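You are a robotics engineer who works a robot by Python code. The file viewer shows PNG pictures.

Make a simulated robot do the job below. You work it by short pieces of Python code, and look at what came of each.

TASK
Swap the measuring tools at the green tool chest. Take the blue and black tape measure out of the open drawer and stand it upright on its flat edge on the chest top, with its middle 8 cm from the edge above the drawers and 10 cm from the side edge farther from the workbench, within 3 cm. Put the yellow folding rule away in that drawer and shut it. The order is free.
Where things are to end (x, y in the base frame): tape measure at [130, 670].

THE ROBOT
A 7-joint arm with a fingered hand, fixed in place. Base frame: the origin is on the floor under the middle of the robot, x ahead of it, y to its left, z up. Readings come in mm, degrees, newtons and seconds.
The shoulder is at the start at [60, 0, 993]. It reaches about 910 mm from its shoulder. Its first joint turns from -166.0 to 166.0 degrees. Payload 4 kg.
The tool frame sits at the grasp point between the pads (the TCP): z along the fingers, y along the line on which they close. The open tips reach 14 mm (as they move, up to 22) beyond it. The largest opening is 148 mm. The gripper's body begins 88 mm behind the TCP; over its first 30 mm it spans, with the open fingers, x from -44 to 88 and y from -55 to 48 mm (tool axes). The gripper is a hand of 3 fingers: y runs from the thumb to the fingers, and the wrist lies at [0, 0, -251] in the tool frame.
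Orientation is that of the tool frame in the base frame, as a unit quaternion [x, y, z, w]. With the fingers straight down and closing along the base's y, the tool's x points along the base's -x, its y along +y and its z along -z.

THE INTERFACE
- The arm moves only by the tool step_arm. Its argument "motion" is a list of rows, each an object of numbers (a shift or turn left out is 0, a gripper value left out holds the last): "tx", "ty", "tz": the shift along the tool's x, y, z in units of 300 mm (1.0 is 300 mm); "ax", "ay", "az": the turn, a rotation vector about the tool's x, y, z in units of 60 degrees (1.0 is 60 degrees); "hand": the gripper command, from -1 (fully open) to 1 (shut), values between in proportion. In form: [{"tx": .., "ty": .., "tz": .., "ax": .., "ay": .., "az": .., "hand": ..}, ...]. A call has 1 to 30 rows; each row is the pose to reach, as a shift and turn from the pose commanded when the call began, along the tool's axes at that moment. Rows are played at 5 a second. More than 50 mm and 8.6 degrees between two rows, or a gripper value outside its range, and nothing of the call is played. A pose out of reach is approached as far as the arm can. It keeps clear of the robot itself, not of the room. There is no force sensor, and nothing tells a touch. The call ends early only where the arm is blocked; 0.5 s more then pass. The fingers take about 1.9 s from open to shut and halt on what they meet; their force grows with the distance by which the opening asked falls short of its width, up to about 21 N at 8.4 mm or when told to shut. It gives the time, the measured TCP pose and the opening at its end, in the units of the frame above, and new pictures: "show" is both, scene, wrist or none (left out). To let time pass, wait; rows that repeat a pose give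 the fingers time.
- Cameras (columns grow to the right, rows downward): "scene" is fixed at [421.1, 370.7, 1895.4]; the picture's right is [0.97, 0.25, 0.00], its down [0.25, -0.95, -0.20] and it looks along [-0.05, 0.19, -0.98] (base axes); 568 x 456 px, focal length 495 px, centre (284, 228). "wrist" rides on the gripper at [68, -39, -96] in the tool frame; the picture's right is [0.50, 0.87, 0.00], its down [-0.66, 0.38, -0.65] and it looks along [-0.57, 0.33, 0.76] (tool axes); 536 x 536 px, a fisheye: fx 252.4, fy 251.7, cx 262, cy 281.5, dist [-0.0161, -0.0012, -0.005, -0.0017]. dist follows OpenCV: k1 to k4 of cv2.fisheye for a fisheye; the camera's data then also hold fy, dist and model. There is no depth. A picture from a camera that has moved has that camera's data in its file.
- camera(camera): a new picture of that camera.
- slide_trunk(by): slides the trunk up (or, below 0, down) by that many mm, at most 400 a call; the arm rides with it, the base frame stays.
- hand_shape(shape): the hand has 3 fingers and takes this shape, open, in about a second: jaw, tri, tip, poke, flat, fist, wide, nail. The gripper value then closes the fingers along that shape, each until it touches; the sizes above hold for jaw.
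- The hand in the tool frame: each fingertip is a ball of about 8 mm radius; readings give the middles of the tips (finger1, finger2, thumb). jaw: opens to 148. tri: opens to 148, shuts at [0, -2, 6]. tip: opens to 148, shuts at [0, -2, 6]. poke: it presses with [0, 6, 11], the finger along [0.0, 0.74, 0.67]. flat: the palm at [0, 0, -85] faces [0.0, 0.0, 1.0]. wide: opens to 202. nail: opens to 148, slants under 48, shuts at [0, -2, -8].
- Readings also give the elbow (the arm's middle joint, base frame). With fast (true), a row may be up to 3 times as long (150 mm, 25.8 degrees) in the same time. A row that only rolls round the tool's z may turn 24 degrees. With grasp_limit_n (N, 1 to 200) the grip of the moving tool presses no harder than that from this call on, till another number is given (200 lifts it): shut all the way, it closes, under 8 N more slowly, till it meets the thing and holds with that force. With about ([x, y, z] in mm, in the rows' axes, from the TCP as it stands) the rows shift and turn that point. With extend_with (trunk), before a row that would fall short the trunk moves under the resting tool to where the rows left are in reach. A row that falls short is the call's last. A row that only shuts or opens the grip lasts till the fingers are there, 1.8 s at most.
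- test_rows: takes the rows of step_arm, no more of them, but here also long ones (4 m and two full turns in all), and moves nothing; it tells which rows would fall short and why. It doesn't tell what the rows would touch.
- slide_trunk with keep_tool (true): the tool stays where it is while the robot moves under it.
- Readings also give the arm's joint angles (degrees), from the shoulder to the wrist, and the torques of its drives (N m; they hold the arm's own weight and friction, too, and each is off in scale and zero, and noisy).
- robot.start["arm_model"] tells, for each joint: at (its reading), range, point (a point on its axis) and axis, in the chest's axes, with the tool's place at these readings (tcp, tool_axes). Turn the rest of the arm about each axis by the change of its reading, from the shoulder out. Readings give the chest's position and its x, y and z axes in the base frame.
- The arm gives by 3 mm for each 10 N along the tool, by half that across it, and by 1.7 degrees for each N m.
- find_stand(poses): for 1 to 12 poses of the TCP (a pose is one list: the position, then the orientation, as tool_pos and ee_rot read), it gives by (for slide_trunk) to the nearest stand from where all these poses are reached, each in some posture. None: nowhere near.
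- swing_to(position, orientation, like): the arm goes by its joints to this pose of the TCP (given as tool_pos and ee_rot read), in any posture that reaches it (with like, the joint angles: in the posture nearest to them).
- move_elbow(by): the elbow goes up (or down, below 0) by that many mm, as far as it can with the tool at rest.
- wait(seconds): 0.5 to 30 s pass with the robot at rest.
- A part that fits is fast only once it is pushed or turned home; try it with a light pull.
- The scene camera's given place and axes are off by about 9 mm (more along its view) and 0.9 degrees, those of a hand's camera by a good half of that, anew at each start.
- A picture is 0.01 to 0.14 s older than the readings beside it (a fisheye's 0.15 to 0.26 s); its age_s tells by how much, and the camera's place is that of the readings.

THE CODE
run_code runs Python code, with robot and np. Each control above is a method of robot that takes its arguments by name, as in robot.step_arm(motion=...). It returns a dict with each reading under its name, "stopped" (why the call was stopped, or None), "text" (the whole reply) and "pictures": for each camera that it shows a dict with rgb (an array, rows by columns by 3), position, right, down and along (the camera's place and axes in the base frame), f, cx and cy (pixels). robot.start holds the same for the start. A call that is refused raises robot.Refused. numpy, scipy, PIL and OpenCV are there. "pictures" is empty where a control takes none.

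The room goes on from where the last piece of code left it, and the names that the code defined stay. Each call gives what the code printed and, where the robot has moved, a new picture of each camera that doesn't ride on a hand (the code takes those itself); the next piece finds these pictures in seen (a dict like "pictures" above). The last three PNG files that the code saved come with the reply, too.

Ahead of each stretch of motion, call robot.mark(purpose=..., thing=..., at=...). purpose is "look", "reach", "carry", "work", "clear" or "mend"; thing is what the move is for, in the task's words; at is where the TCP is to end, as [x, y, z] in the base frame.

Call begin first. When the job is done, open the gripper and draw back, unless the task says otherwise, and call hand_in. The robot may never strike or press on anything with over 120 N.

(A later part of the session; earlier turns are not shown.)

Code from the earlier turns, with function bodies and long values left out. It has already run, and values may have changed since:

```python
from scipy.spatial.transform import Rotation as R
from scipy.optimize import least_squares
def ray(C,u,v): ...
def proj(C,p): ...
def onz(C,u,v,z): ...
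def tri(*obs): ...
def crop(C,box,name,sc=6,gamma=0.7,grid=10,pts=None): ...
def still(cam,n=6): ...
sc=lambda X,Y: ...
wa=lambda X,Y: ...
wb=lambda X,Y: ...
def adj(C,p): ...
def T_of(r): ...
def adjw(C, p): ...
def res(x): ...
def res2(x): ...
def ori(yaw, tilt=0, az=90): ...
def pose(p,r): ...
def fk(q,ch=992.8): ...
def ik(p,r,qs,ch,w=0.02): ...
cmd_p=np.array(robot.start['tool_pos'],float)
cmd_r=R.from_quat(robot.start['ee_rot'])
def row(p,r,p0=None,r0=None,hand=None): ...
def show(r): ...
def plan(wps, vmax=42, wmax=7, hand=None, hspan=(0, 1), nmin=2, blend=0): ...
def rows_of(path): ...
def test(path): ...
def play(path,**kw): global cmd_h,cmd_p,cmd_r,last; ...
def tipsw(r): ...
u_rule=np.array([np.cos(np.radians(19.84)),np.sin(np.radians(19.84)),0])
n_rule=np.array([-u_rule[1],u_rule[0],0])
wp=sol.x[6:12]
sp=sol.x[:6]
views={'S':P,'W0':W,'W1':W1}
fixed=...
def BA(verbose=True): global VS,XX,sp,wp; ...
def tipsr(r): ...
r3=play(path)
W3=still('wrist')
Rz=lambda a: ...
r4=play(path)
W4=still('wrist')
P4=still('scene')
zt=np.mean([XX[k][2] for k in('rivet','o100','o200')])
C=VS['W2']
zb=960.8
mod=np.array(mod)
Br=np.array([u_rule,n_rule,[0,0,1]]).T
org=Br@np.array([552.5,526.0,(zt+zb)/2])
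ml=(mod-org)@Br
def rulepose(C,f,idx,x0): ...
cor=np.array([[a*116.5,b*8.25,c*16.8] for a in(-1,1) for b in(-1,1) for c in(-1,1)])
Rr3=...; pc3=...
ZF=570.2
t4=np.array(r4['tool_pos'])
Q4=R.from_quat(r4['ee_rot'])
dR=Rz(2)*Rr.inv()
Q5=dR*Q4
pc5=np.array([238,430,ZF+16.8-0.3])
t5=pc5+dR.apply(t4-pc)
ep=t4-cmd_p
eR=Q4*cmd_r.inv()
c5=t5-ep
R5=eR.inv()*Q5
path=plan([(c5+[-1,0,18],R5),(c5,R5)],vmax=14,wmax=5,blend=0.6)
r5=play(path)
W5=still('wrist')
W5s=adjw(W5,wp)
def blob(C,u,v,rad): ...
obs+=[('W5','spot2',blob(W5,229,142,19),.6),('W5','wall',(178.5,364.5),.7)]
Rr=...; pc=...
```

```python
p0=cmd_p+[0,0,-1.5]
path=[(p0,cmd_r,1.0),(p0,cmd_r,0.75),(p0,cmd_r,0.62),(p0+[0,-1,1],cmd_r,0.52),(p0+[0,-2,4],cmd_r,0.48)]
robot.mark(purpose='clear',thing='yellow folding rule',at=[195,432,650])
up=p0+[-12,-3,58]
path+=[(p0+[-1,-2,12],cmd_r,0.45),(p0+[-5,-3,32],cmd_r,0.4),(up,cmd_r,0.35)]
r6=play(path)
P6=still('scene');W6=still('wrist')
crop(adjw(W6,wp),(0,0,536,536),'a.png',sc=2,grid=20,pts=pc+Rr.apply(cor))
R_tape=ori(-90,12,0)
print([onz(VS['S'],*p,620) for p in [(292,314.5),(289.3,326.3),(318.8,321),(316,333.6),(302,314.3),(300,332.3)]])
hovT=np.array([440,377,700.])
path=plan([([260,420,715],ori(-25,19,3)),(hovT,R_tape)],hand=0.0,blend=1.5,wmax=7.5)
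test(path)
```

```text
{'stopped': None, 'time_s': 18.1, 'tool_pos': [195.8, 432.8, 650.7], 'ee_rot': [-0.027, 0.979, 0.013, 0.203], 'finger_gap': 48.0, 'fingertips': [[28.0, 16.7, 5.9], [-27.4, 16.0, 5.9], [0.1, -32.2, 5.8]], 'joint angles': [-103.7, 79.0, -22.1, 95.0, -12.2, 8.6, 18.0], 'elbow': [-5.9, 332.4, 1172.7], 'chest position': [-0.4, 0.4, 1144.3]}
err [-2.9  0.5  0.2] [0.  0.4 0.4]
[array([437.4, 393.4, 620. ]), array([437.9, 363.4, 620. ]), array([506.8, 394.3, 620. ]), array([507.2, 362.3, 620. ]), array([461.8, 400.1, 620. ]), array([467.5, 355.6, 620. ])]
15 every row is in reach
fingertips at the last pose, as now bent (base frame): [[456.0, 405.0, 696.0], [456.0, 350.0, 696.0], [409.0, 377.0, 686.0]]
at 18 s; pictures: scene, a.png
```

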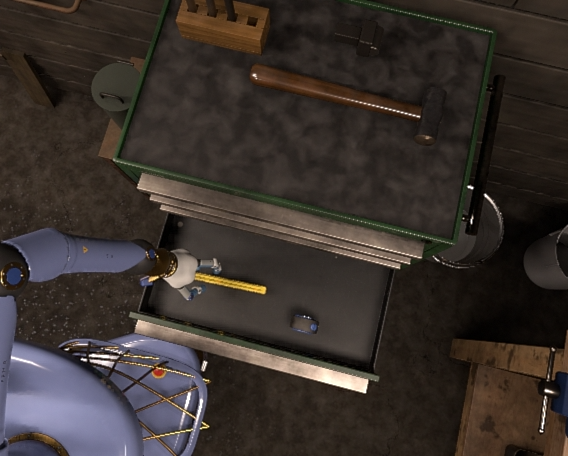

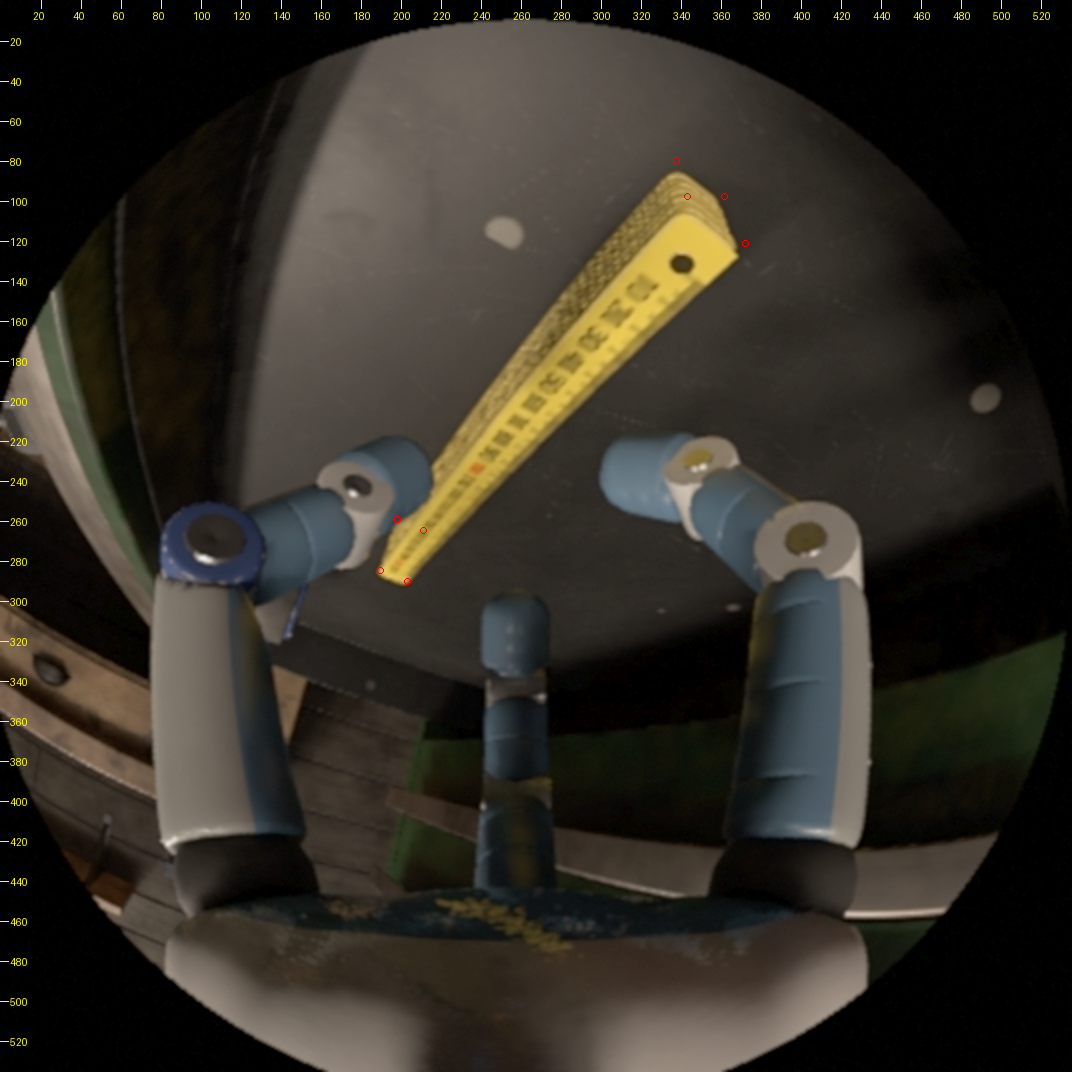

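```python
robot.mark(purpose='reach',thing='blue and black tape measure',at=[460,378,620])
r7=play(path)
P7=still('scene');W7=still('wrist')
W7s=adjw(W7,wp)
crop(W7s,(0,0,536,536),'a.png',sc=2,grid=20,pts=[XX['button'],XX['h4R'],XX['frontR'],XX['wall']])
crop(W7s,(180,120,340,280),'b.png',sc=8,grid=10,pts=[XX['button']])
```

```text
{'stopped': None, 'time_s': 21.4, 'tool_pos': [439.7, 377.2, 698.8], 'ee_rot': [0.703, 0.704, 0.073, 0.073], 'finger_gap': 73.7, 'fingertips': [[39.1, 22.1, 6.0], [-39.8, 21.7, 6.6], [0.0, -44.9, 5.8]], 'joint angles': [-59.9, 71.8, -15.5, 84.5, 16.1, 18.1, 40.6], 'elbow': [233.4, 280.7, 1216.7], 'chest position': [-0.5, 0.2, 1144.3]}
err [-0.3  0.2 -1.2] [-0.   0.2  0.1]
at 21 s; pictures: scene, a.png, b.png
```

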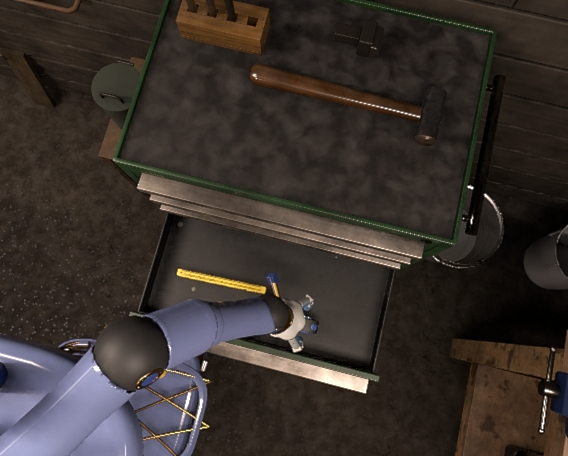

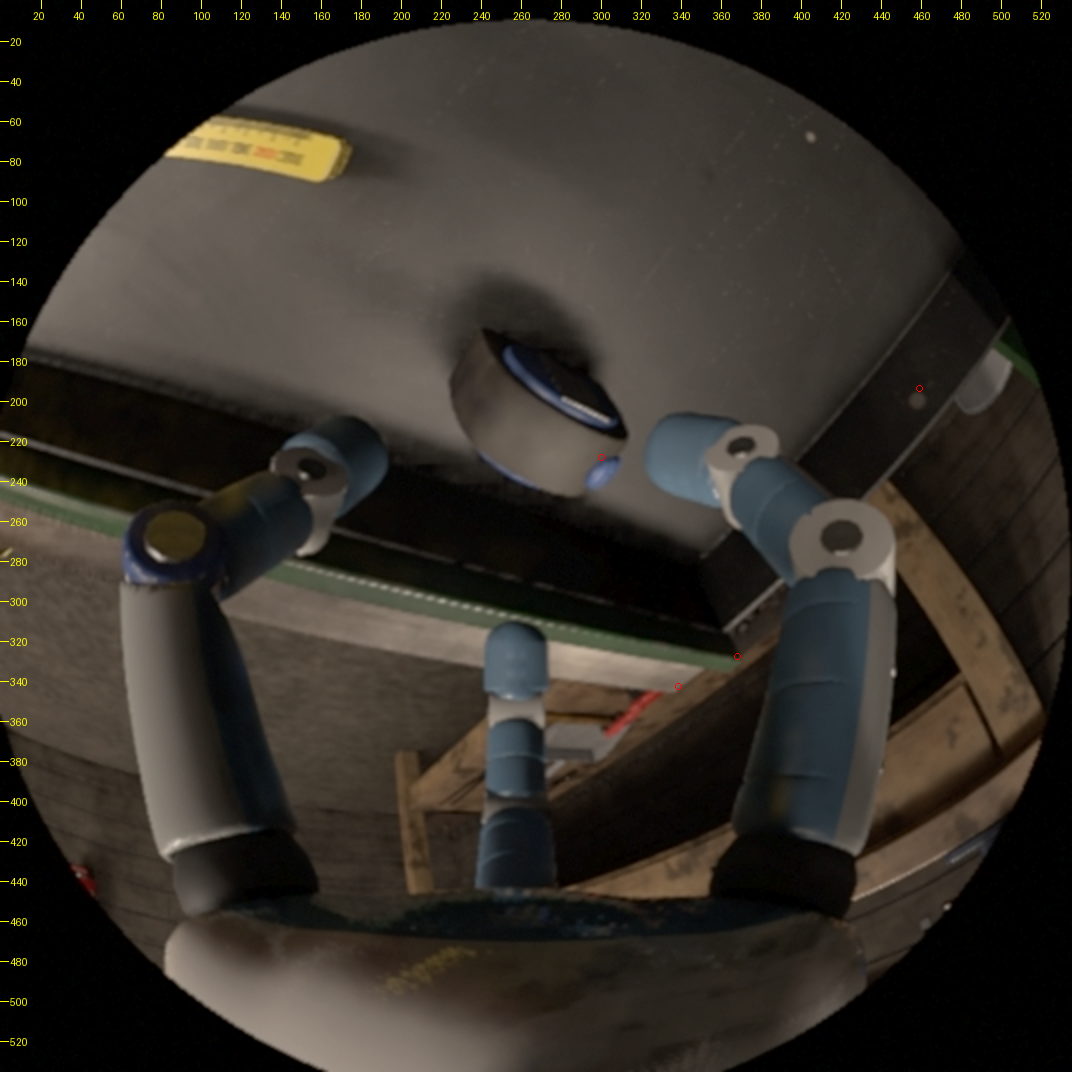

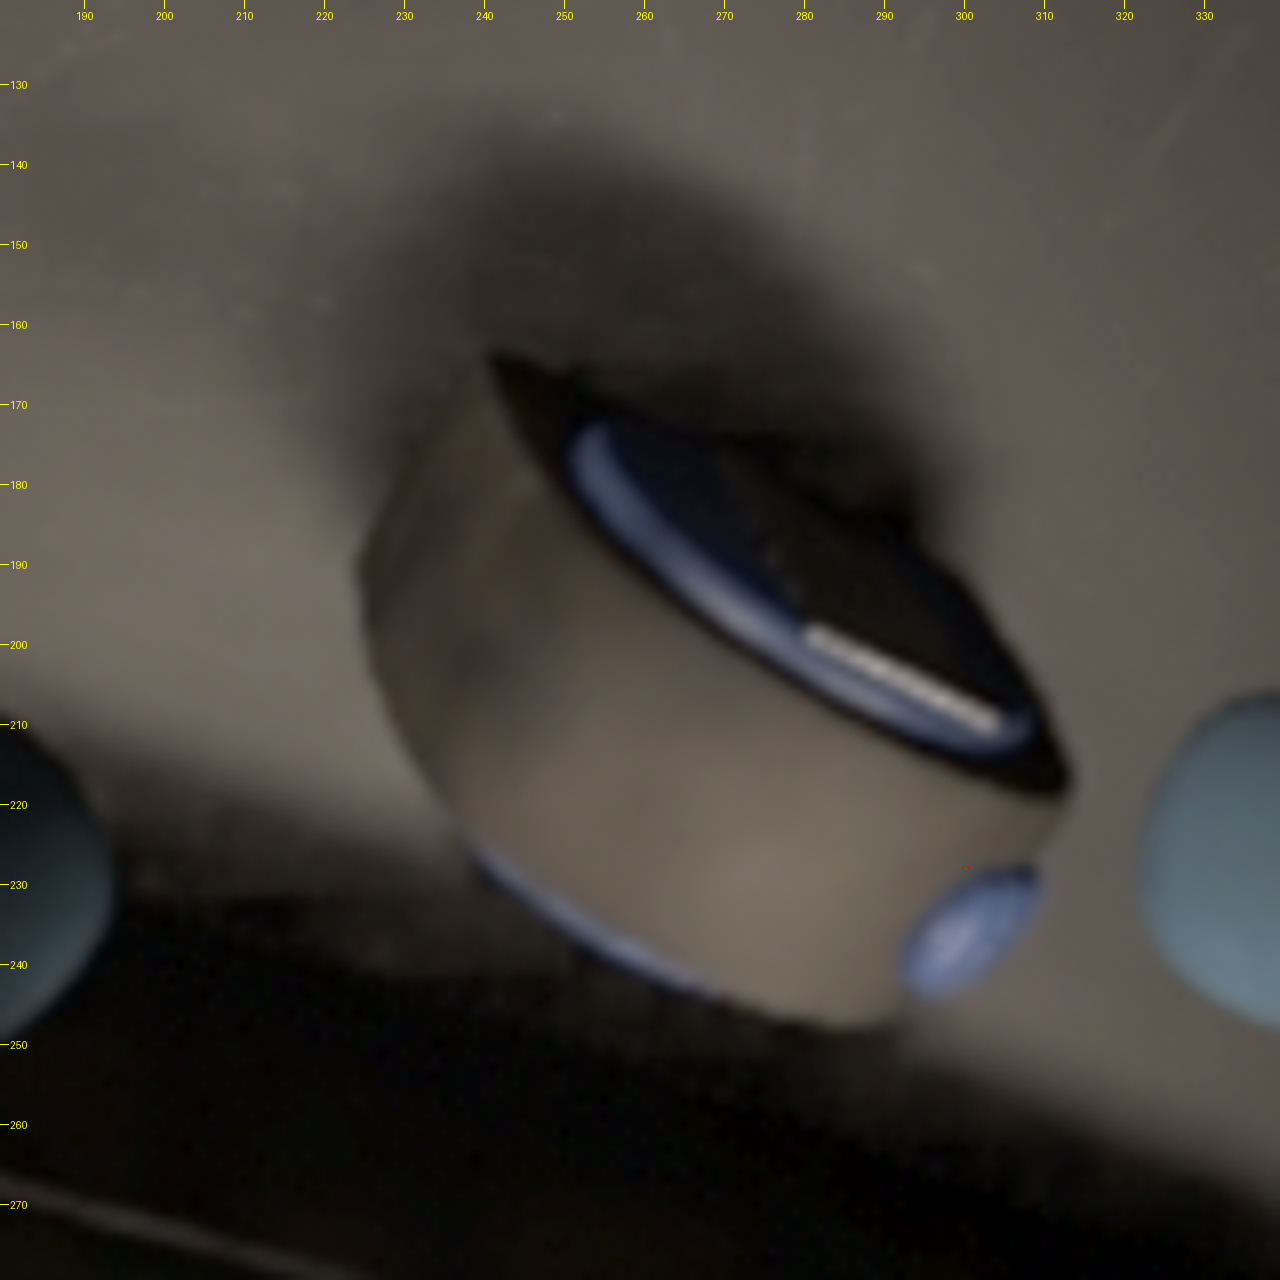

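```python
views['W7']=W7; views['W6']=W6
obs+=[('W7','button',(301,236),1.),('W7','spot3',blob(W7,404,67,7),.6),('W7','wall',blob(W7,458,200,8),.7),
('W6','spot2',blob(W6,252,115,14),.6),('W6','spot1',blob(W6,492,198,12),.6),('W6','wall',(184.5,341.8),.7)]
BA()
crop(VS['W7'],(300,290,400,370),'a.png',sc=10,grid=10,pts=[XX['h4R'],XX['frontR']])
crop(VS['W7'],(200,140,340,270),'b.png',sc=8,grid=10,gamma=0.45)
```

```text
[-3.27, -0.89, -3.73, -0.64, -0.36, -0.63, 2.43, 1.19, 0.6, -0.07, 0.35, -0.08] [-0.08, 0.82, -0.0, 0.25, -0.03, 0.01, -0.13, 0.46, 0.25, -0.03, -0.06, 0.03, 0.61, 0.25, 0.01, -0.0, 0.01, -0.02, 0.24, -0.6, 0.43, 0.01, -0.06, -0.1, 0.86, -0.45, 0.34, -0.02, -0.0, -0.07, -0.54, 0.74, -0.14, 0.07, 0.06, 0.1, -0.92, 0.31, -1.02, -0.02, 0.06, 0.05] 33.51715688425469
button [494.9 374.7 634.6] sd [1.8 1.3 2.8] [('S', [-0.2, 0.1]), ('W0', [0.2, 0.1]), ('W1', [-0.6, 0.7]), ('W7', [-0.1, -0.2])]
frontL [ 46.7 295.2 646.3] sd [1.6 1.6 4.7] [('S', [0.0, -0.2]), ('W0', [-0.3, -0.1])]
frontR [677.5 294.3 646.4] sd [2.6 1.9 4.7] [('S', [0.2, -0.3]), ('W0', [-0.6, -0.4])]
h1L [ 69.4 553.8 926.4] sd [0.9 1.1 2. ] [('S', [0.1, 0.0]), ('W0', [-0.1, -0.1])]
h1R [653.1 553.8 926.3] sd [2.1 1.5 2. ] [('S', [-0.1, 0.3]), ('W0', [0.3, 0.4]), ('W1', [0.3, 0.2])]
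h2L [ 69.4 553.9 832.2] sd [1.  1.2 3.8] [('S', [-0.0, 0.3]), ('W0', [0.3, 0.1])]
h3L [ 69.5 553.6 738.8] sd [1.1 1.3 4.7] [('S', [0.1, -0.1]), ('W0', [0.3, -0.1])]
h4L [ 70.3 255.6 647.5] sd [1.5 1.5 2.6] [('S', [0.3, 0.0]), ('W0', [0.1, -0.4])]
h4Lin [ 71.5 287.6 647.4] sd [1.5 1.5 2.7] [('S', [-0.2, -0.2]), ('W0', [-0.3, 0.2])]
h4R [654.  254.1 647.5] sd [2.2 1.7 2.4] [('S', [-0.0, -0.1]), ('W0', [-0.2, 0.3]), ('W4', [-0.2, -0.3])]
o100 [336.2 676.9 994.3] sd [1.  1.1 1.3] [('W1', [0.2, -0.0]), ('S', [0.1, 0.1]), ('W2', [-0.2, 0.0])]
o200 [429.3 710.1 994.3] sd [1.4 1.2 1.2] [('W1', [0.1, 0.1]), ('S', [0.0, 0.3]), ('W2', [0.1, -0.1])]
red [ 76.7 123.7 281.6] sd [ 2.7  3.3 13. ] [('S', [-0.2, 0.2]), ('W0', [0.4, 0.4])]
rivet [242.1 645.7 994.3] sd [0.6 0.9 1.2] [('S', [0.3, -0.2]), ('W0', [0.3, 0.4]), ('W1', [0.0, -0.4]), ('W2', [-0.0, 0.2])]
ruleR [451.9 721.9 994.3] sd [1.6 1.3 1.3] [('S', [-0.1, 0.0]), ('W0', [0.2, -0.0]), ('W1', [-0.3, 0.3]), ('W2', [0.1, -0.2])]
spot1 [ 84.6 554.1 570.5] sd [1.  1.5 1.5] [('S', [0.1, -0.1]), ('W0', [0.4, 0.0]), ('W4', [0.1, 0.1]), ('W6', [-0.2, -0.3])]
spot2 [167.8 394.3 570.4] sd [0.9 0.7 1.6] [('S', [0.1, -0.1]), ('W0', [0.3, -0.1]), ('W4', [-0.2, -0.0]), ('W5', [-0.2, 0.2]), ('W6', [0.4, -0.2])]
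spot3 [516.7 567.8 570.2] sd [1.4 1.4 1.6] [('S', [0.2, 0.5]), ('W0', [0.0, 0.4]), ('W4', [-0.2, 0.4]), ('W7', [-0.0, -0.4])]
topBR [ 697.7 1045.   968. ] sd [2.6 2.9 2. ] [('S', [-0.2, -0.2]), ('W0', [-0.3, 0.1]), ('W1', [-0.6, 0.3])]
topFL [ 23.  589.5 968.2] sd [1.1 1.3 1.9] [('S', [-0.1, -0.0]), ('W0', [-0.0, 0.1])]
topFR [699.7 588.4 968.5] sd [2.2 1.6 1.9] [('S', [0.1, -0.2]), ('W0', [-0.2, -0.2]), ('W1', [0.0, -0.5])]
wall [662.  504.3 611.1] sd [2.6 1.5 1.8] [('W4', [-0.3, 0.2]), ('W1', [-0.4, -0.2]), ('W0', [0.0, 0.1]), ('W5', [-0.3, -0.5]), ('W7', [0.4, -0.4]), ('W6', [0.2, 0.1])]
S [-1.4  1. ]
S [-0.  -1.4]
W0 [0.6 0.1]
W0 [0.3 0.9]
W0 [-0.3 -3. ]
W1 [2.3 3.1]
W1 [-2.6  2.4]
W1 [ 1.5 -4.4]
at 21 s; pictures: a.png, b.png
```

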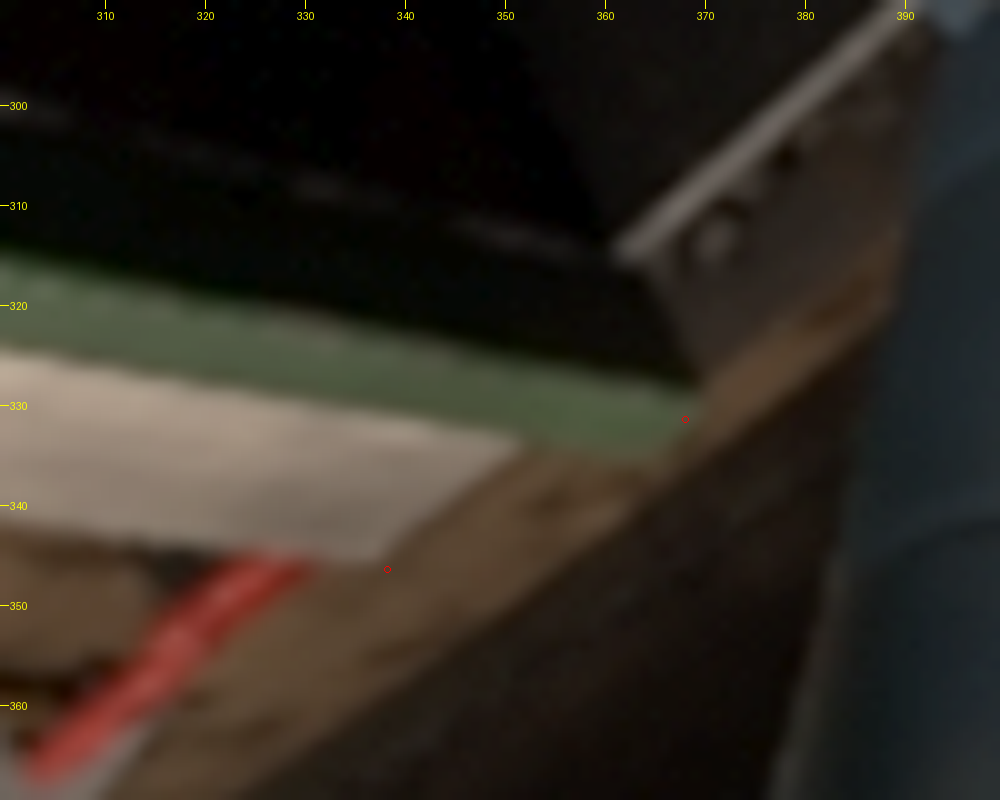

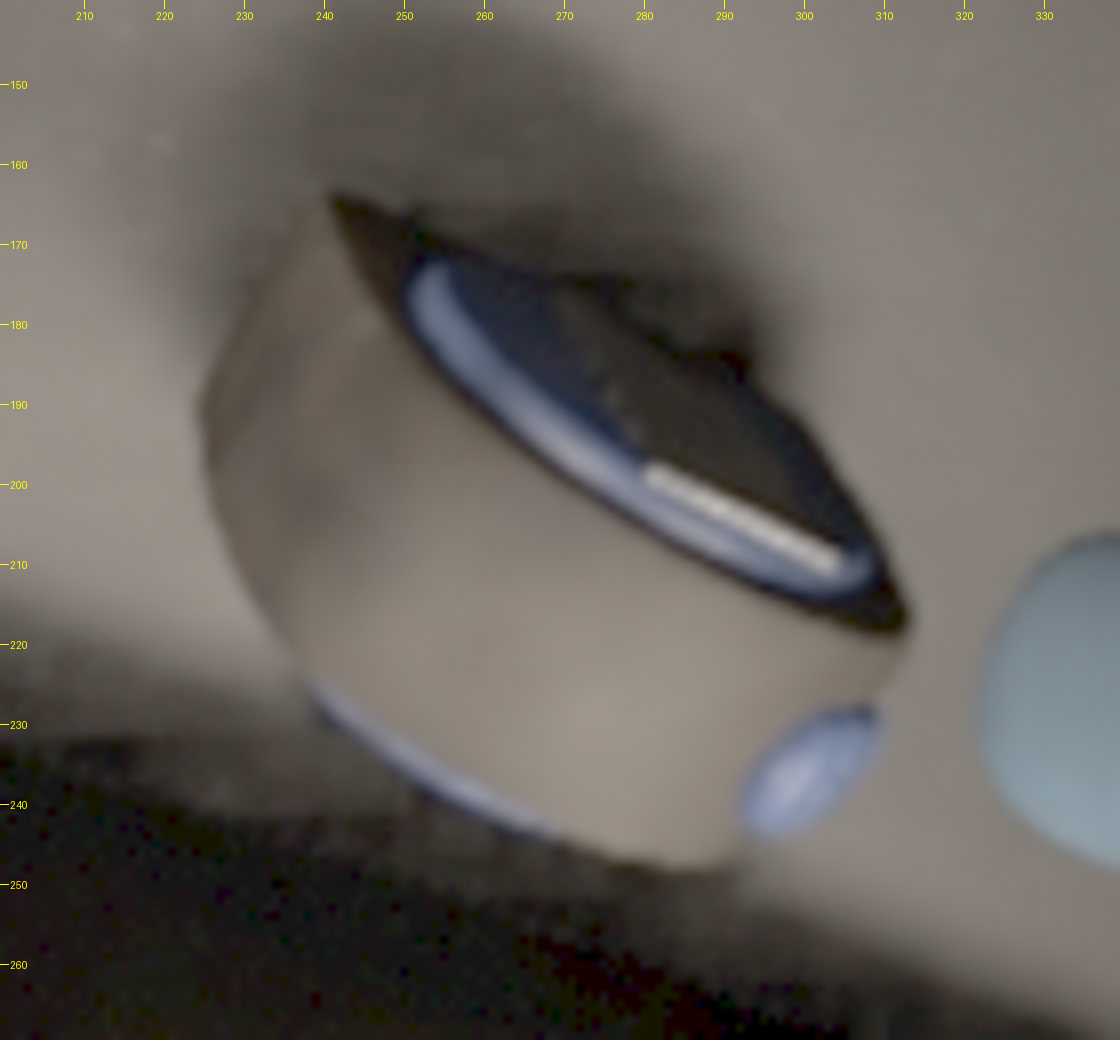

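```python
obs+=[('W7','h4R',(337.3,345.6),.8),('W7','frontR',(367.5,332),1.)]
BA(False); print(XX['button'],XX['spot2'],XX['h4R'],XX['h4L'],XX['h3L'],XX['rivet'])
C=VS['W7'];S=VS['S']
def ony(C,u,v,y):
    o,d=ray(C,u,v); return o+d*(y-o[1])/d[1]
print('corner',onz(C,240.5,163.5,570.3),onz(C,224,189,570.3))
print('scene',[onz(S,*p,610) for p in [(292,314.5),(289.3,326.3),(318.8,321),(316,333.6),(302,314.3),(300,332.3)]])
for y in (390,392):
    print(y,[ony(C,*p,y) for p in[(240.5,163.5),(244,172),(249,180.5),(260,192.5),(275,203),(290,212),(300,216.5),(310,219.3),(313,217),(308,206),(299,192)]])
print('far',[ony(C,*p,360) for p in[(224,189),(225.5,203),(230,214),(238,224),(270,244.5),(283,248.5),(291,247.5)]])
print('clip',tri((C,280.5,198),(S,300.5,315.5)),tri((C,304,210),(S,309.5,317.5)))
for y in(396,398,400): print(y,[ony(C,*p,y) for p in[(280.5,198),(304,210),(268,175),(290,185)]])
```

```text
[-3.33, -0.94, -3.94, -0.63, -0.36, -0.63, 2.42, 1.18, 0.53, -0.08, 0.37, -0.07] [-0.06, 0.81, -0.02, 0.24, -0.03, -0.0, -0.12, 0.44, 0.24, -0.04, -0.06, 0.02, 0.62, 0.24, 0.03, -0.0, 0.01, -0.02, 0.24, -0.61, 0.39, 0.02, -0.05, -0.1, 0.86, -0.43, 0.34, -0.02, -0.0, -0.07, -0.52, 0.8, -0.11, 0.05, 0.05, 0.13, -0.93, 0.32, -1.0, -0.02, 0.06, 0.05] 33.95432256102352
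[494.8 374.8 634.9] [167.7 394.4 570.5] [653.7 254.  646.6] [ 70.1 255.6 646.7] [ 69.5 553.6 738.9] [242.  645.6 994.4]
corner [441.8 388.7 570.3] [440.2 359.6 570.3]
scene [array([437.8, 391.4, 610. ]), array([438.3, 361.1, 610. ]), array([507.9, 392.1, 610. ]), array([508.2, 359.9, 610. ]), array([462.4, 398. , 610. ]), array([468.2, 353.2, 610. ])]
390 [array([440.5, 390. , 575.3]), array([441.1, 390. , 595.7]), array([443.2, 390. , 611.4]), array([449.7, 390. , 626.6]), array([460.6, 390. , 633.8]), array([472.5, 390. , 637.6]), array([482., 390., 637.]), array([493.7, 390. , 632.7]), array([500.6, 390. , 624.4]), array([504.2, 390. , 603.4]), array([505. , 390. , 574.7])]
392 [array([438.4, 392. , 583. ]), array([439. , 392. , 602.6]), array([441. , 392. , 617.7]), array([447.3, 392. , 632.5]), array([457.8, 392. , 639.4]), array([469.3, 392. , 643. ]), array([478.4, 392. , 642.4]), array([489.7, 392. , 638.3]), array([496.3, 392. , 630.3]), array([499.8, 392. , 610. ]), array([500.6, 392. , 582.4])]
far [array([440. , 360. , 571.3]), array([439.5, 360. , 599.6]), array([442.3, 360. , 615.9]), array([448. , 360. , 626.9]), array([473.9, 360. , 639.5]), array([486.5, 360. , 638.1]), array([496.7, 360. , 631.8])]
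clip (array([459.5, 394.9, 636.8]), [array([-2. ,  0.9]), array([ 0.5, -0.4])]) (array([481.9, 394.9, 635.6]), [array([-0.8,  0.4]), array([ 0.2, -0.1])])
396 [array([460.6, 396. , 636.4]), array([481.3, 396. , 637.2]), array([460.5, 396. , 594.2]), array([484.4, 396. , 590.6])]
398 [array([457.4, 398. , 642.5]), array([477.3, 398. , 643.2]), array([457.4, 398. , 602.1]), array([480.3, 398. , 598.6])]
400 [array([454.3, 400. , 648.6]), array([473.3, 400. , 649.3]), array([454.2, 400. , 609.9]), array([476.2, 400. , 606.6])]
at 21 s; pictures: none, as the robot has not moved
```

```python
gT=np.array([459.0,376.5,614.5])
err=np.array(r7['tool_pos'])-cmd_p
path=plan([(gT-err,R_tape)],vmax=22)
test(path)
r8=play(path); print(tipsw(r8))
W8=still('wrist');W8s=adjw(W8,wp);P8=still('scene')
tp=[[440,390,570.4],[440,360,570.4],[440,390,604],[440,360,604],[474,390,639],[474,360,639],[460.5,396.3,637],[482,396.3,637],XX['button']]
crop(W8s,(100,100,440,420),'a.png',sc=4,grid=20,pts=list(tipsw(r8))+tp,gamma=0.6)
crop(adj(P8,sp),(240,260,360,380),'b.png',sc=8,grid=20,pts=list(tipsw(r8)))
```

```text
6 every row is in reach
fingertips at the last pose, as now bent (base frame): [[481.0, 415.0, 613.0], [481.0, 337.0, 613.0], [416.0, 376.0, 599.0]]
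{'stopped': None, 'time_s': 22.9, 'tool_pos': [457.8, 377.4, 615.2], 'ee_rot': [0.702, 0.704, 0.074, 0.073], 'finger_gap': 73.7, 'fingertips': [[39.1, 22.1, 6.0], [-39.8, 21.7, 6.6], [0.0, -44.9, 5.8]], 'joint angles': [-57.0, 86.5, -15.2, 68.9, 16.4, 18.8, 41.5], 'elbow': [253.5, 277.6, 1127.0], 'chest position': [-0.4, 0.3, 1144.3]}
err [-1.5  1.1 -0.5] [0.1 0.1 0.2]
[[480.5 416.6 613.9]
 [480.5 337.7 613.2]
 [415.1 377.3 600.2]]
at 23 s; pictures: scene, a.png, b.png
```

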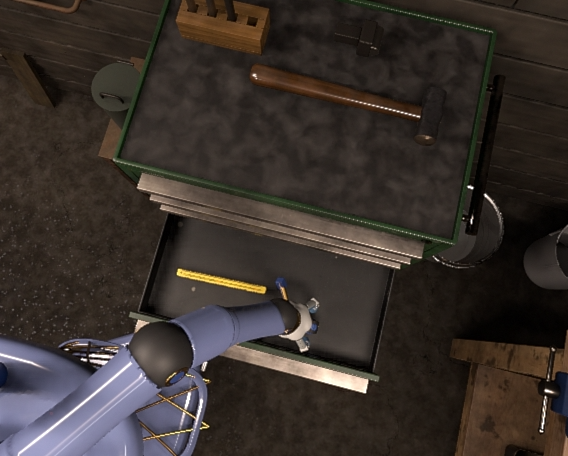

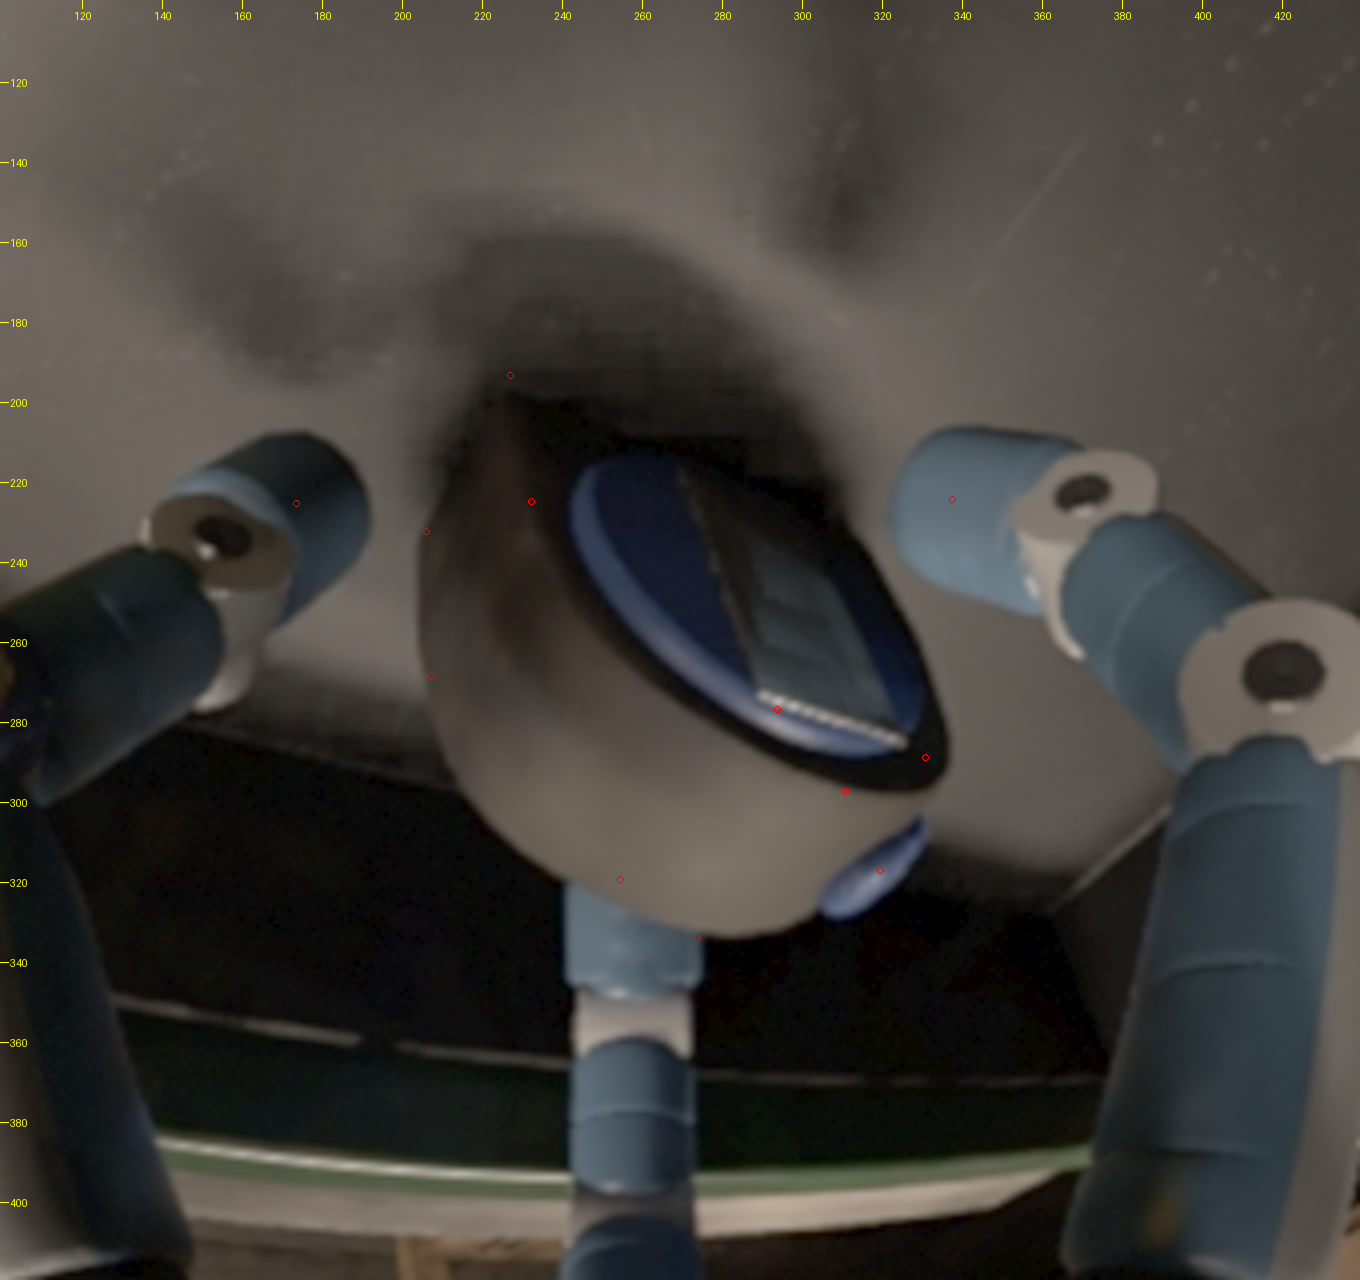

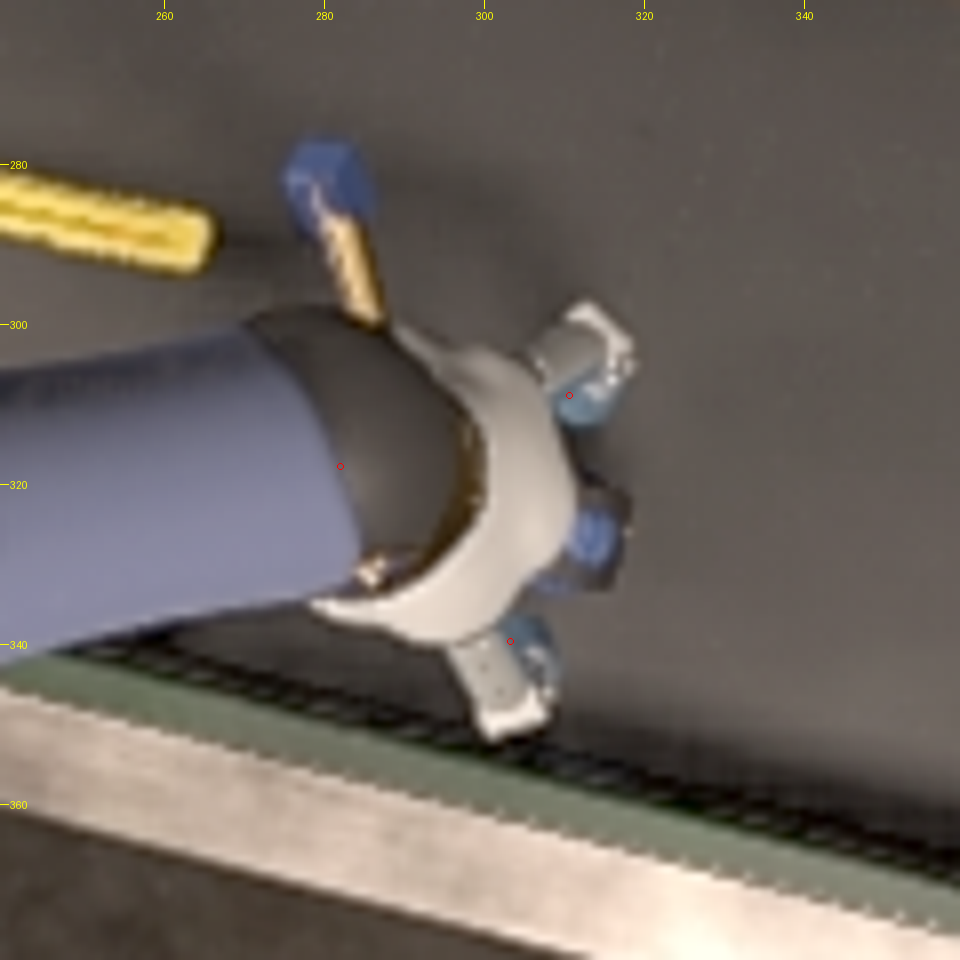

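```python
views['W8']=W8
t8=tipsw(r8)
obs+=[('W8','button',(318,316.5),1.2),('W8','clipL',(289,273),.7),('W7','clipL',(280.3,198),.7),('W8','clipR',(326.5,286),.7),('W7','clipR',(304.3,210.2),.7),
('W8','tcorner',(224.5,196.5),1.5),('W7','tcorner',(240.5,163.5),.7)]
fixed+=[('S',t8[0],(312.3,309.2),1.0),('S',t8[1],(305,339.5),1.0)]
BA(False)
for k in('button','clipL','clipR','tcorner','spot2','spot3','rivet','h3L','h4L','h4R','topFL'): print(k,XX[k])
C=VS['W8']
print([ony(C,*p,390) for p in[(224.5,196.5),(234,228),(243,250),(262,270),(290,287),(322,297.5),(333,295),(336.5,285)]])
print([ony(C,*p,360) for p in[(204,245),(206.5,272),(218,300),(240,319),(282,333.5),(300,331.5)]])
print([onz(VS['S'],*p,610) for p in [(292,314.5),(289.3,326.3),(318.8,321),(316,333.6),(302,314.3),(300,332.3)]])
```

```text
[-3.24, -0.68, -5.44, -0.65, -0.3, -0.66, 2.44, 1.28, 0.2, -0.05, 0.36, -0.03] [0.04, 0.83, -0.14, 0.24, -0.01, -0.0, -0.13, 0.42, 0.18, -0.04, -0.05, 0.02, 0.54, 0.17, 0.06, -0.0, 0.0, -0.02, 0.1, -0.54, 0.42, 0.02, -0.05, -0.09, 0.85, -0.41, 0.35, -0.02, -0.0, -0.06, -1.27, 0.57, -0.21, 0.03, 0.1, 0.11, -1.0, 0.33, -0.93, -0.01, 0.07, 0.05, 0.41, 0.03, 0.12, -0.0, -0.03, 0.01] 36.73157746268362
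button [493.8 374.9 635.1]
clipL [460.7 394.9 633.7]
clipR [482.5 394.8 634.2]
tcorner [438.9 390.1 576.2]
spot2 [167.1 394.3 571.1]
spot3 [515.5 567.5 570.8]
rivet [241.8 645.3 994.8]
h3L [ 69.1 553.5 739.6]
h4L [ 69.3 255.7 646.9]
h4R [652.1 254.1 646.8]
topFL [ 22.7 589.5 968.5]
[array([438.4, 390. , 575.8]), array([441.2, 390. , 606.2]), array([443.7, 390. , 621.3]), array([451.2, 390. , 630.8]), array([463.9, 390. , 636.3]), array([482.5, 390. , 637.2]), array([492.2, 390. , 633. ]), array([500. , 390. , 623.8])]
[array([438.8, 360. , 584.2]), array([439.9, 360. , 606.8]), array([445.3, 360. , 624.5]), array([456.1, 360. , 633.5]), array([479.9, 360. , 638.1]), array([493.4, 360. , 634.8])]
[array([436.6, 391.3, 610. ]), array([437., 361., 610.]), array([506.5, 392. , 610. ]), array([506.8, 359.8, 610. ]), array([461.2, 397.9, 610. ]), array([466.8, 353.1, 610. ])]
at 23 s; pictures: none, as the robot has not moved
```

```python
path=[(cmd_p,cmd_r,h) for h in(0.2,0.35,0.48,0.55,0.55)]
r9=play(path); print(tipsw(r9)); print(r9['joint torques'])
W9=still('wrist');W9s=adjw(W9,wp)
tp=[XX['tcorner'],XX['clipL'],XX['clipR'],XX['button']]
crop(W9s,(100,100,440,420),'a.png',sc=4,grid=20,pts=list(tipsw(r9))+tp,gamma=0.6)
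```

```text
{'stopped': None, 'time_s': 25.6, 'tool_pos': [457.6, 377.4, 615.3], 'ee_rot': [0.702, 0.705, 0.073, 0.073], 'finger_gap': 39.8, 'fingertips': [[20.2, 11.4, 4.1], [-21.2, 12.1, 4.1], [-0.2, -25.2, 3.6]], 'joint angles': [-56.8, 86.4, -15.0, 69.0, 16.4, 18.8, 41.3], 'elbow': [252.4, 280.2, 1129.3], 'chest position': [-0.4, 0.3, 1144.3]}
err [-1.7  1.1 -0.4] [-0.   0.2  0.2]
[[469.5 397.6 613.6]
 [470.4 356.3 613.8]
 [433.7 377.1 606.6]]
[0.54, -21.84, -2.68, -3.47, 0.06, -0.33, 0.17]
at 26 s; pictures: scene, a.png
```

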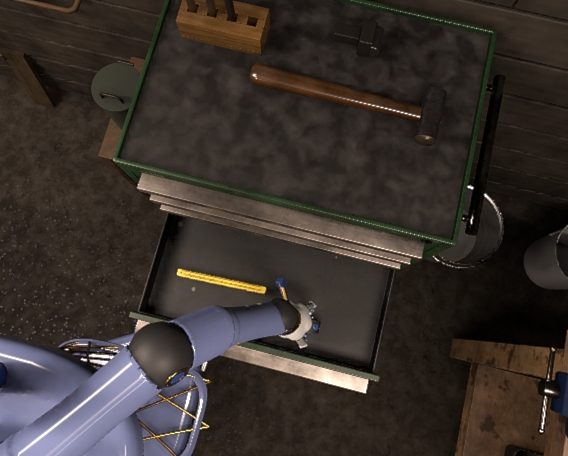

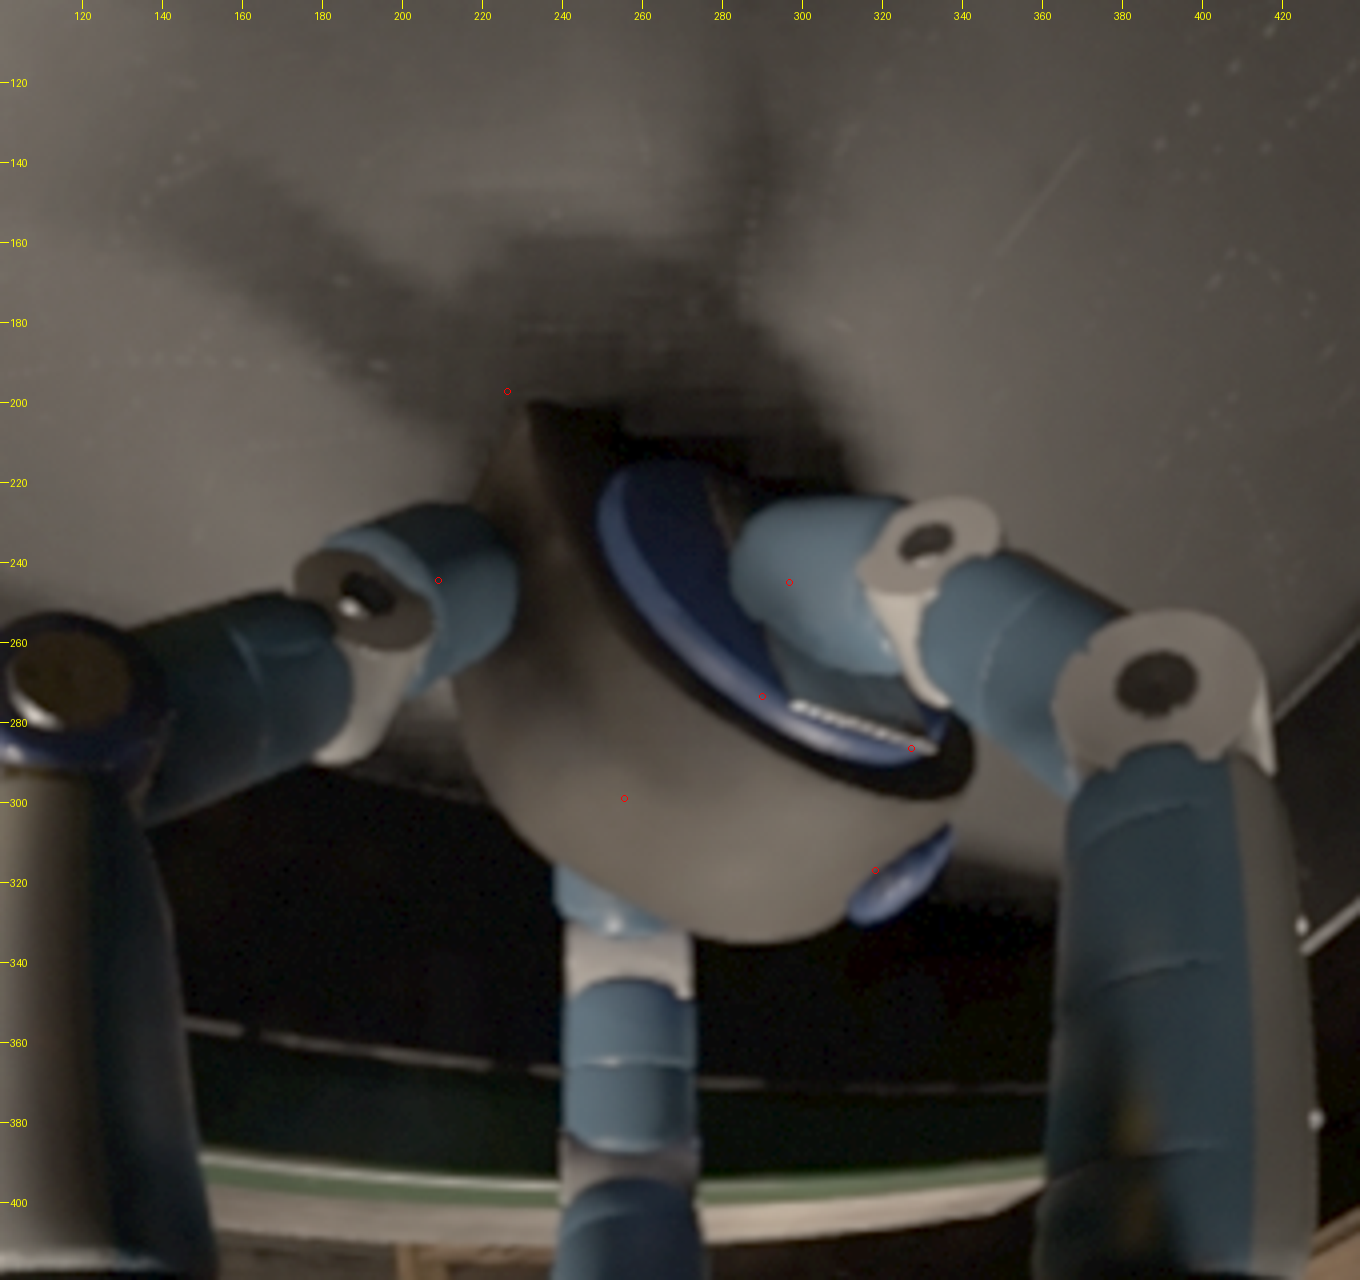

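```python
robot.mark(purpose='carry',thing='blue and black tape measure',at=[130,652,1006])
p0=cmd_p.copy()
path=[(p0,cmd_r,0.61)]+[(p0+[0,0,z],cmd_r,0.61) for z in(6,16,30)]
r10=play(path); print(tipsw(r10)); print(r10['joint torques'])
W10=still('wrist');W10s=adjw(W10,wp)
d=np.array(r10['tool_pos'])-r9['tool_pos']
crop(W10s,(100,100,440,420),'a.png',sc=4,grid=20,pts=list(tipsw(r10))+[p+d for p in tp],gamma=0.6)
```

```text
{'stopped': None, 'time_s': 26.9, 'tool_pos': [458.1, 377.4, 644.1], 'ee_rot': [0.702, 0.704, 0.074, 0.073], 'finger_gap': 39.3, 'fingertips': [[20.2, 11.4, 4.1], [-21.2, 12.1, 4.1], [0.5, -24.0, 3.9]], 'joint angles': [-57.2, 81.3, -15.0, 74.2, 16.1, 18.5, 40.6], 'elbow': [251.6, 276.7, 1157.3], 'chest position': [-0.2, 0.4, 1144.3]}
err [-1.2  1.1 -1.6] [0.1 0.1 0.2]
[[470.  397.6 642.5]
 [470.8 356.2 642.6]
 [435.4 377.8 635.3]]
[0.45, -22.22, -2.79, -3.22, 0.01, -0.16, 0.21]
at 27 s; pictures: scene, a.png
```

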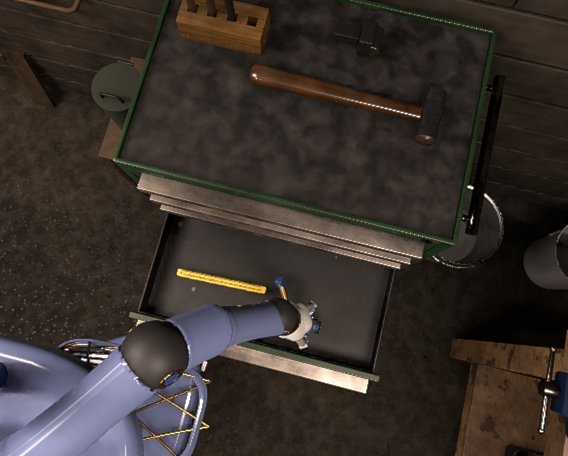

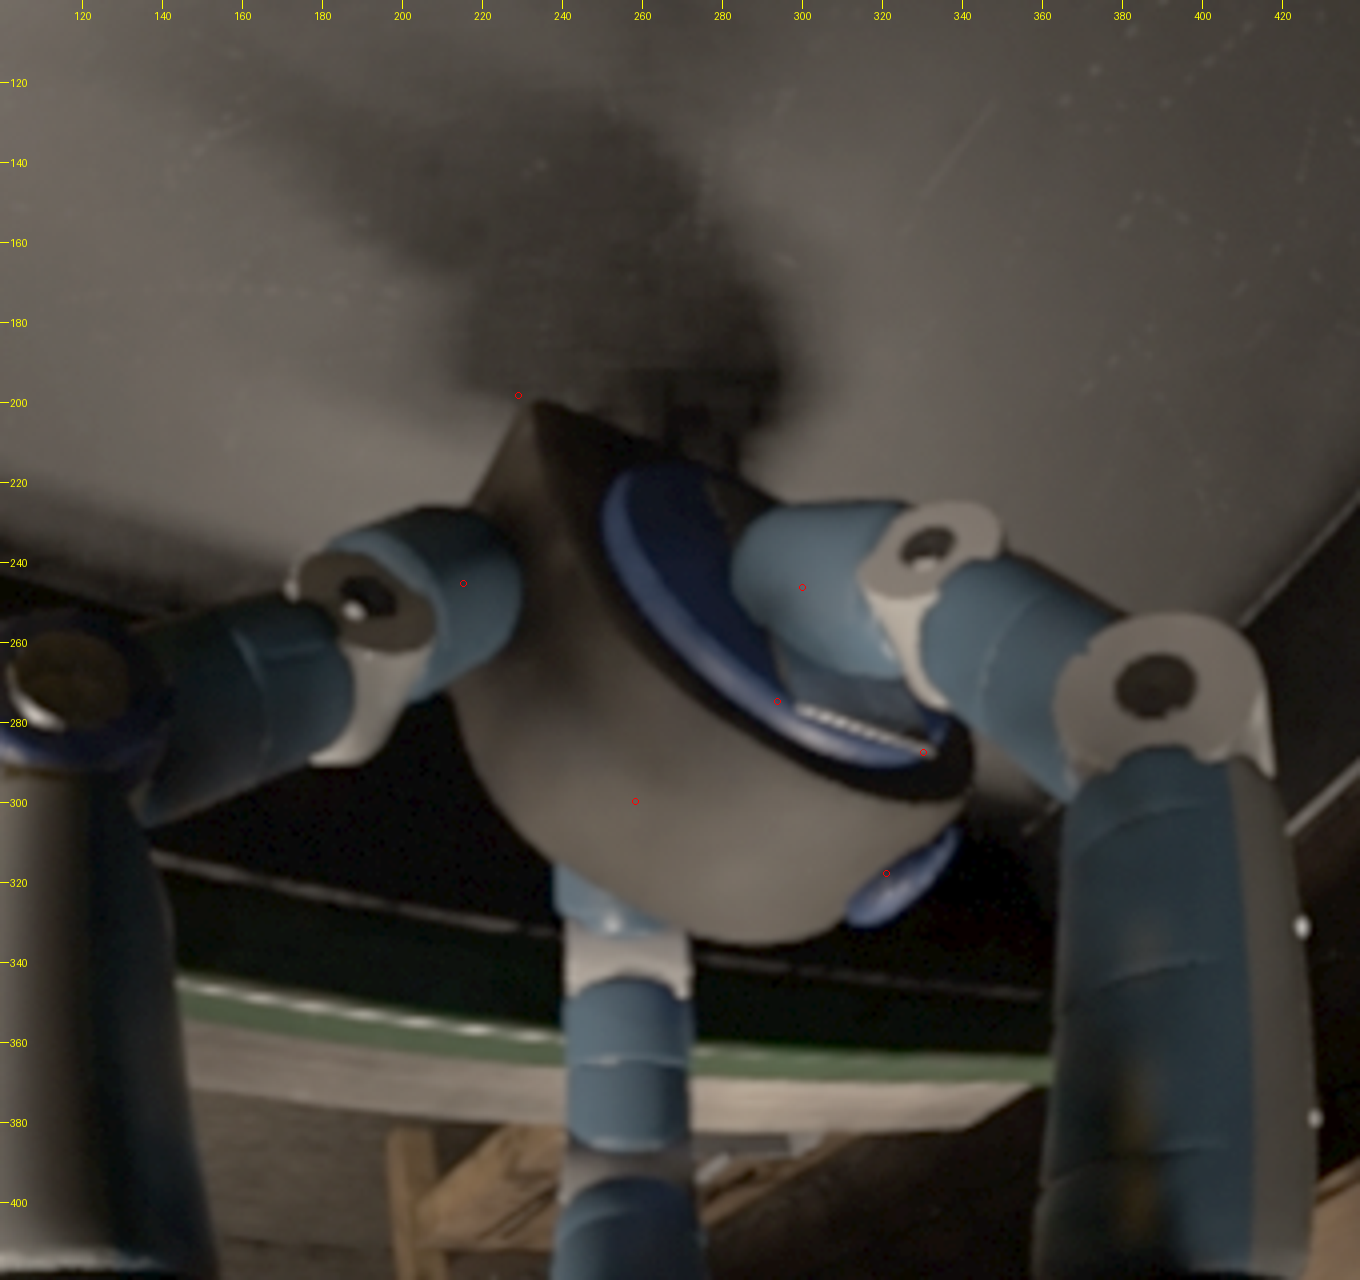

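```python
oT=lambda yaw:Rz(yaw+90)*R_tape
path=plan([([445,378,760],oT(-84)),([285,425,1035],oT(-32)),([170,550,1062],oT(-8)),([124,651,1038],oT(0))],vmax=42,blend=1.6)
for p,r,h in path: print(p,end=' ')
t=robot.test_rows(motion=rows_of(path)); print(t['text'])
if t['text'].startswith('every row'):
    r11=play(path); print(r11['joint torques'])
    W11=still('wrist');W11s=adjw(W11,wp);P11=still('scene')
    t9,Q9=T_of(r9); t11,Q11=T_of(r11)
    mv=lambda p:t11+Q11@Q9.T@(p+[4,0,0]-t9)
    crop(W11s,(0,0,536,536),'a.png',sc=3,grid=20,pts=[mv(p) for p in tp]+[XX['topFL'],XX['topFR'],XX['h1L']],gamma=0.6)
    crop(adj(P11,sp),(60,20,260,220),'b.png',sc=5,grid=20)
```

```text
[457.6 376.5 659. ] [454.3 376.9 685.5] [447.4 378.2 724.6] [436.3 380.9 762.2] [421.3 385.  798.3] [402.5 390.5 833.1] [382.5 396.4 867.4] [362.6 402.2 901.7] [342.6 408.1 936. ] [322.6 413.9 970.3] [ 301.8  422.8 1001. ] [ 279.1  438.  1024.1] [ 254.5  459.3 1039.8] [ 228.2  486.7 1048.3] [ 202.1  516.3 1053.7] [ 178.7  547.6 1055.2] [ 158.   580.5 1052.9] [ 140.3  615.3 1046.5] [ 129.4  639.1 1040.8] [ 124.  651. 1038.] every row is in reach
fingertips at the last pose, as now bent (base frame): [[104.0, 662.0, 1036.0], [146.0, 663.0, 1036.0], [124.0, 628.0, 1029.0]]
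{'stopped': None, 'time_s': 31.4, 'tool_pos': [122.0, 651.6, 1036.2], 'ee_rot': [-0.001, 0.995, 0.101, -0.001], 'finger_gap': 37.5, 'fingertips': [[20.2, 12.3, 4.4], [-21.6, 12.5, 4.0], [0.2, -22.1, 3.5]], 'joint angles': [-79.9, 50.3, 8.7, 55.0, -6.2, 63.5, -3.1], 'elbow': [105.9, 282.1, 1330.3], 'chest position': [-0.4, 0.5, 1144.5]}
err [-2.   0.6 -1.8] [-0.4  0.1  0.1]
[0.45, -23.64, 0.96, -7.2, 0.29, -0.36, 0.18]
at 31 s; pictures: scene, a.png, b.png
```

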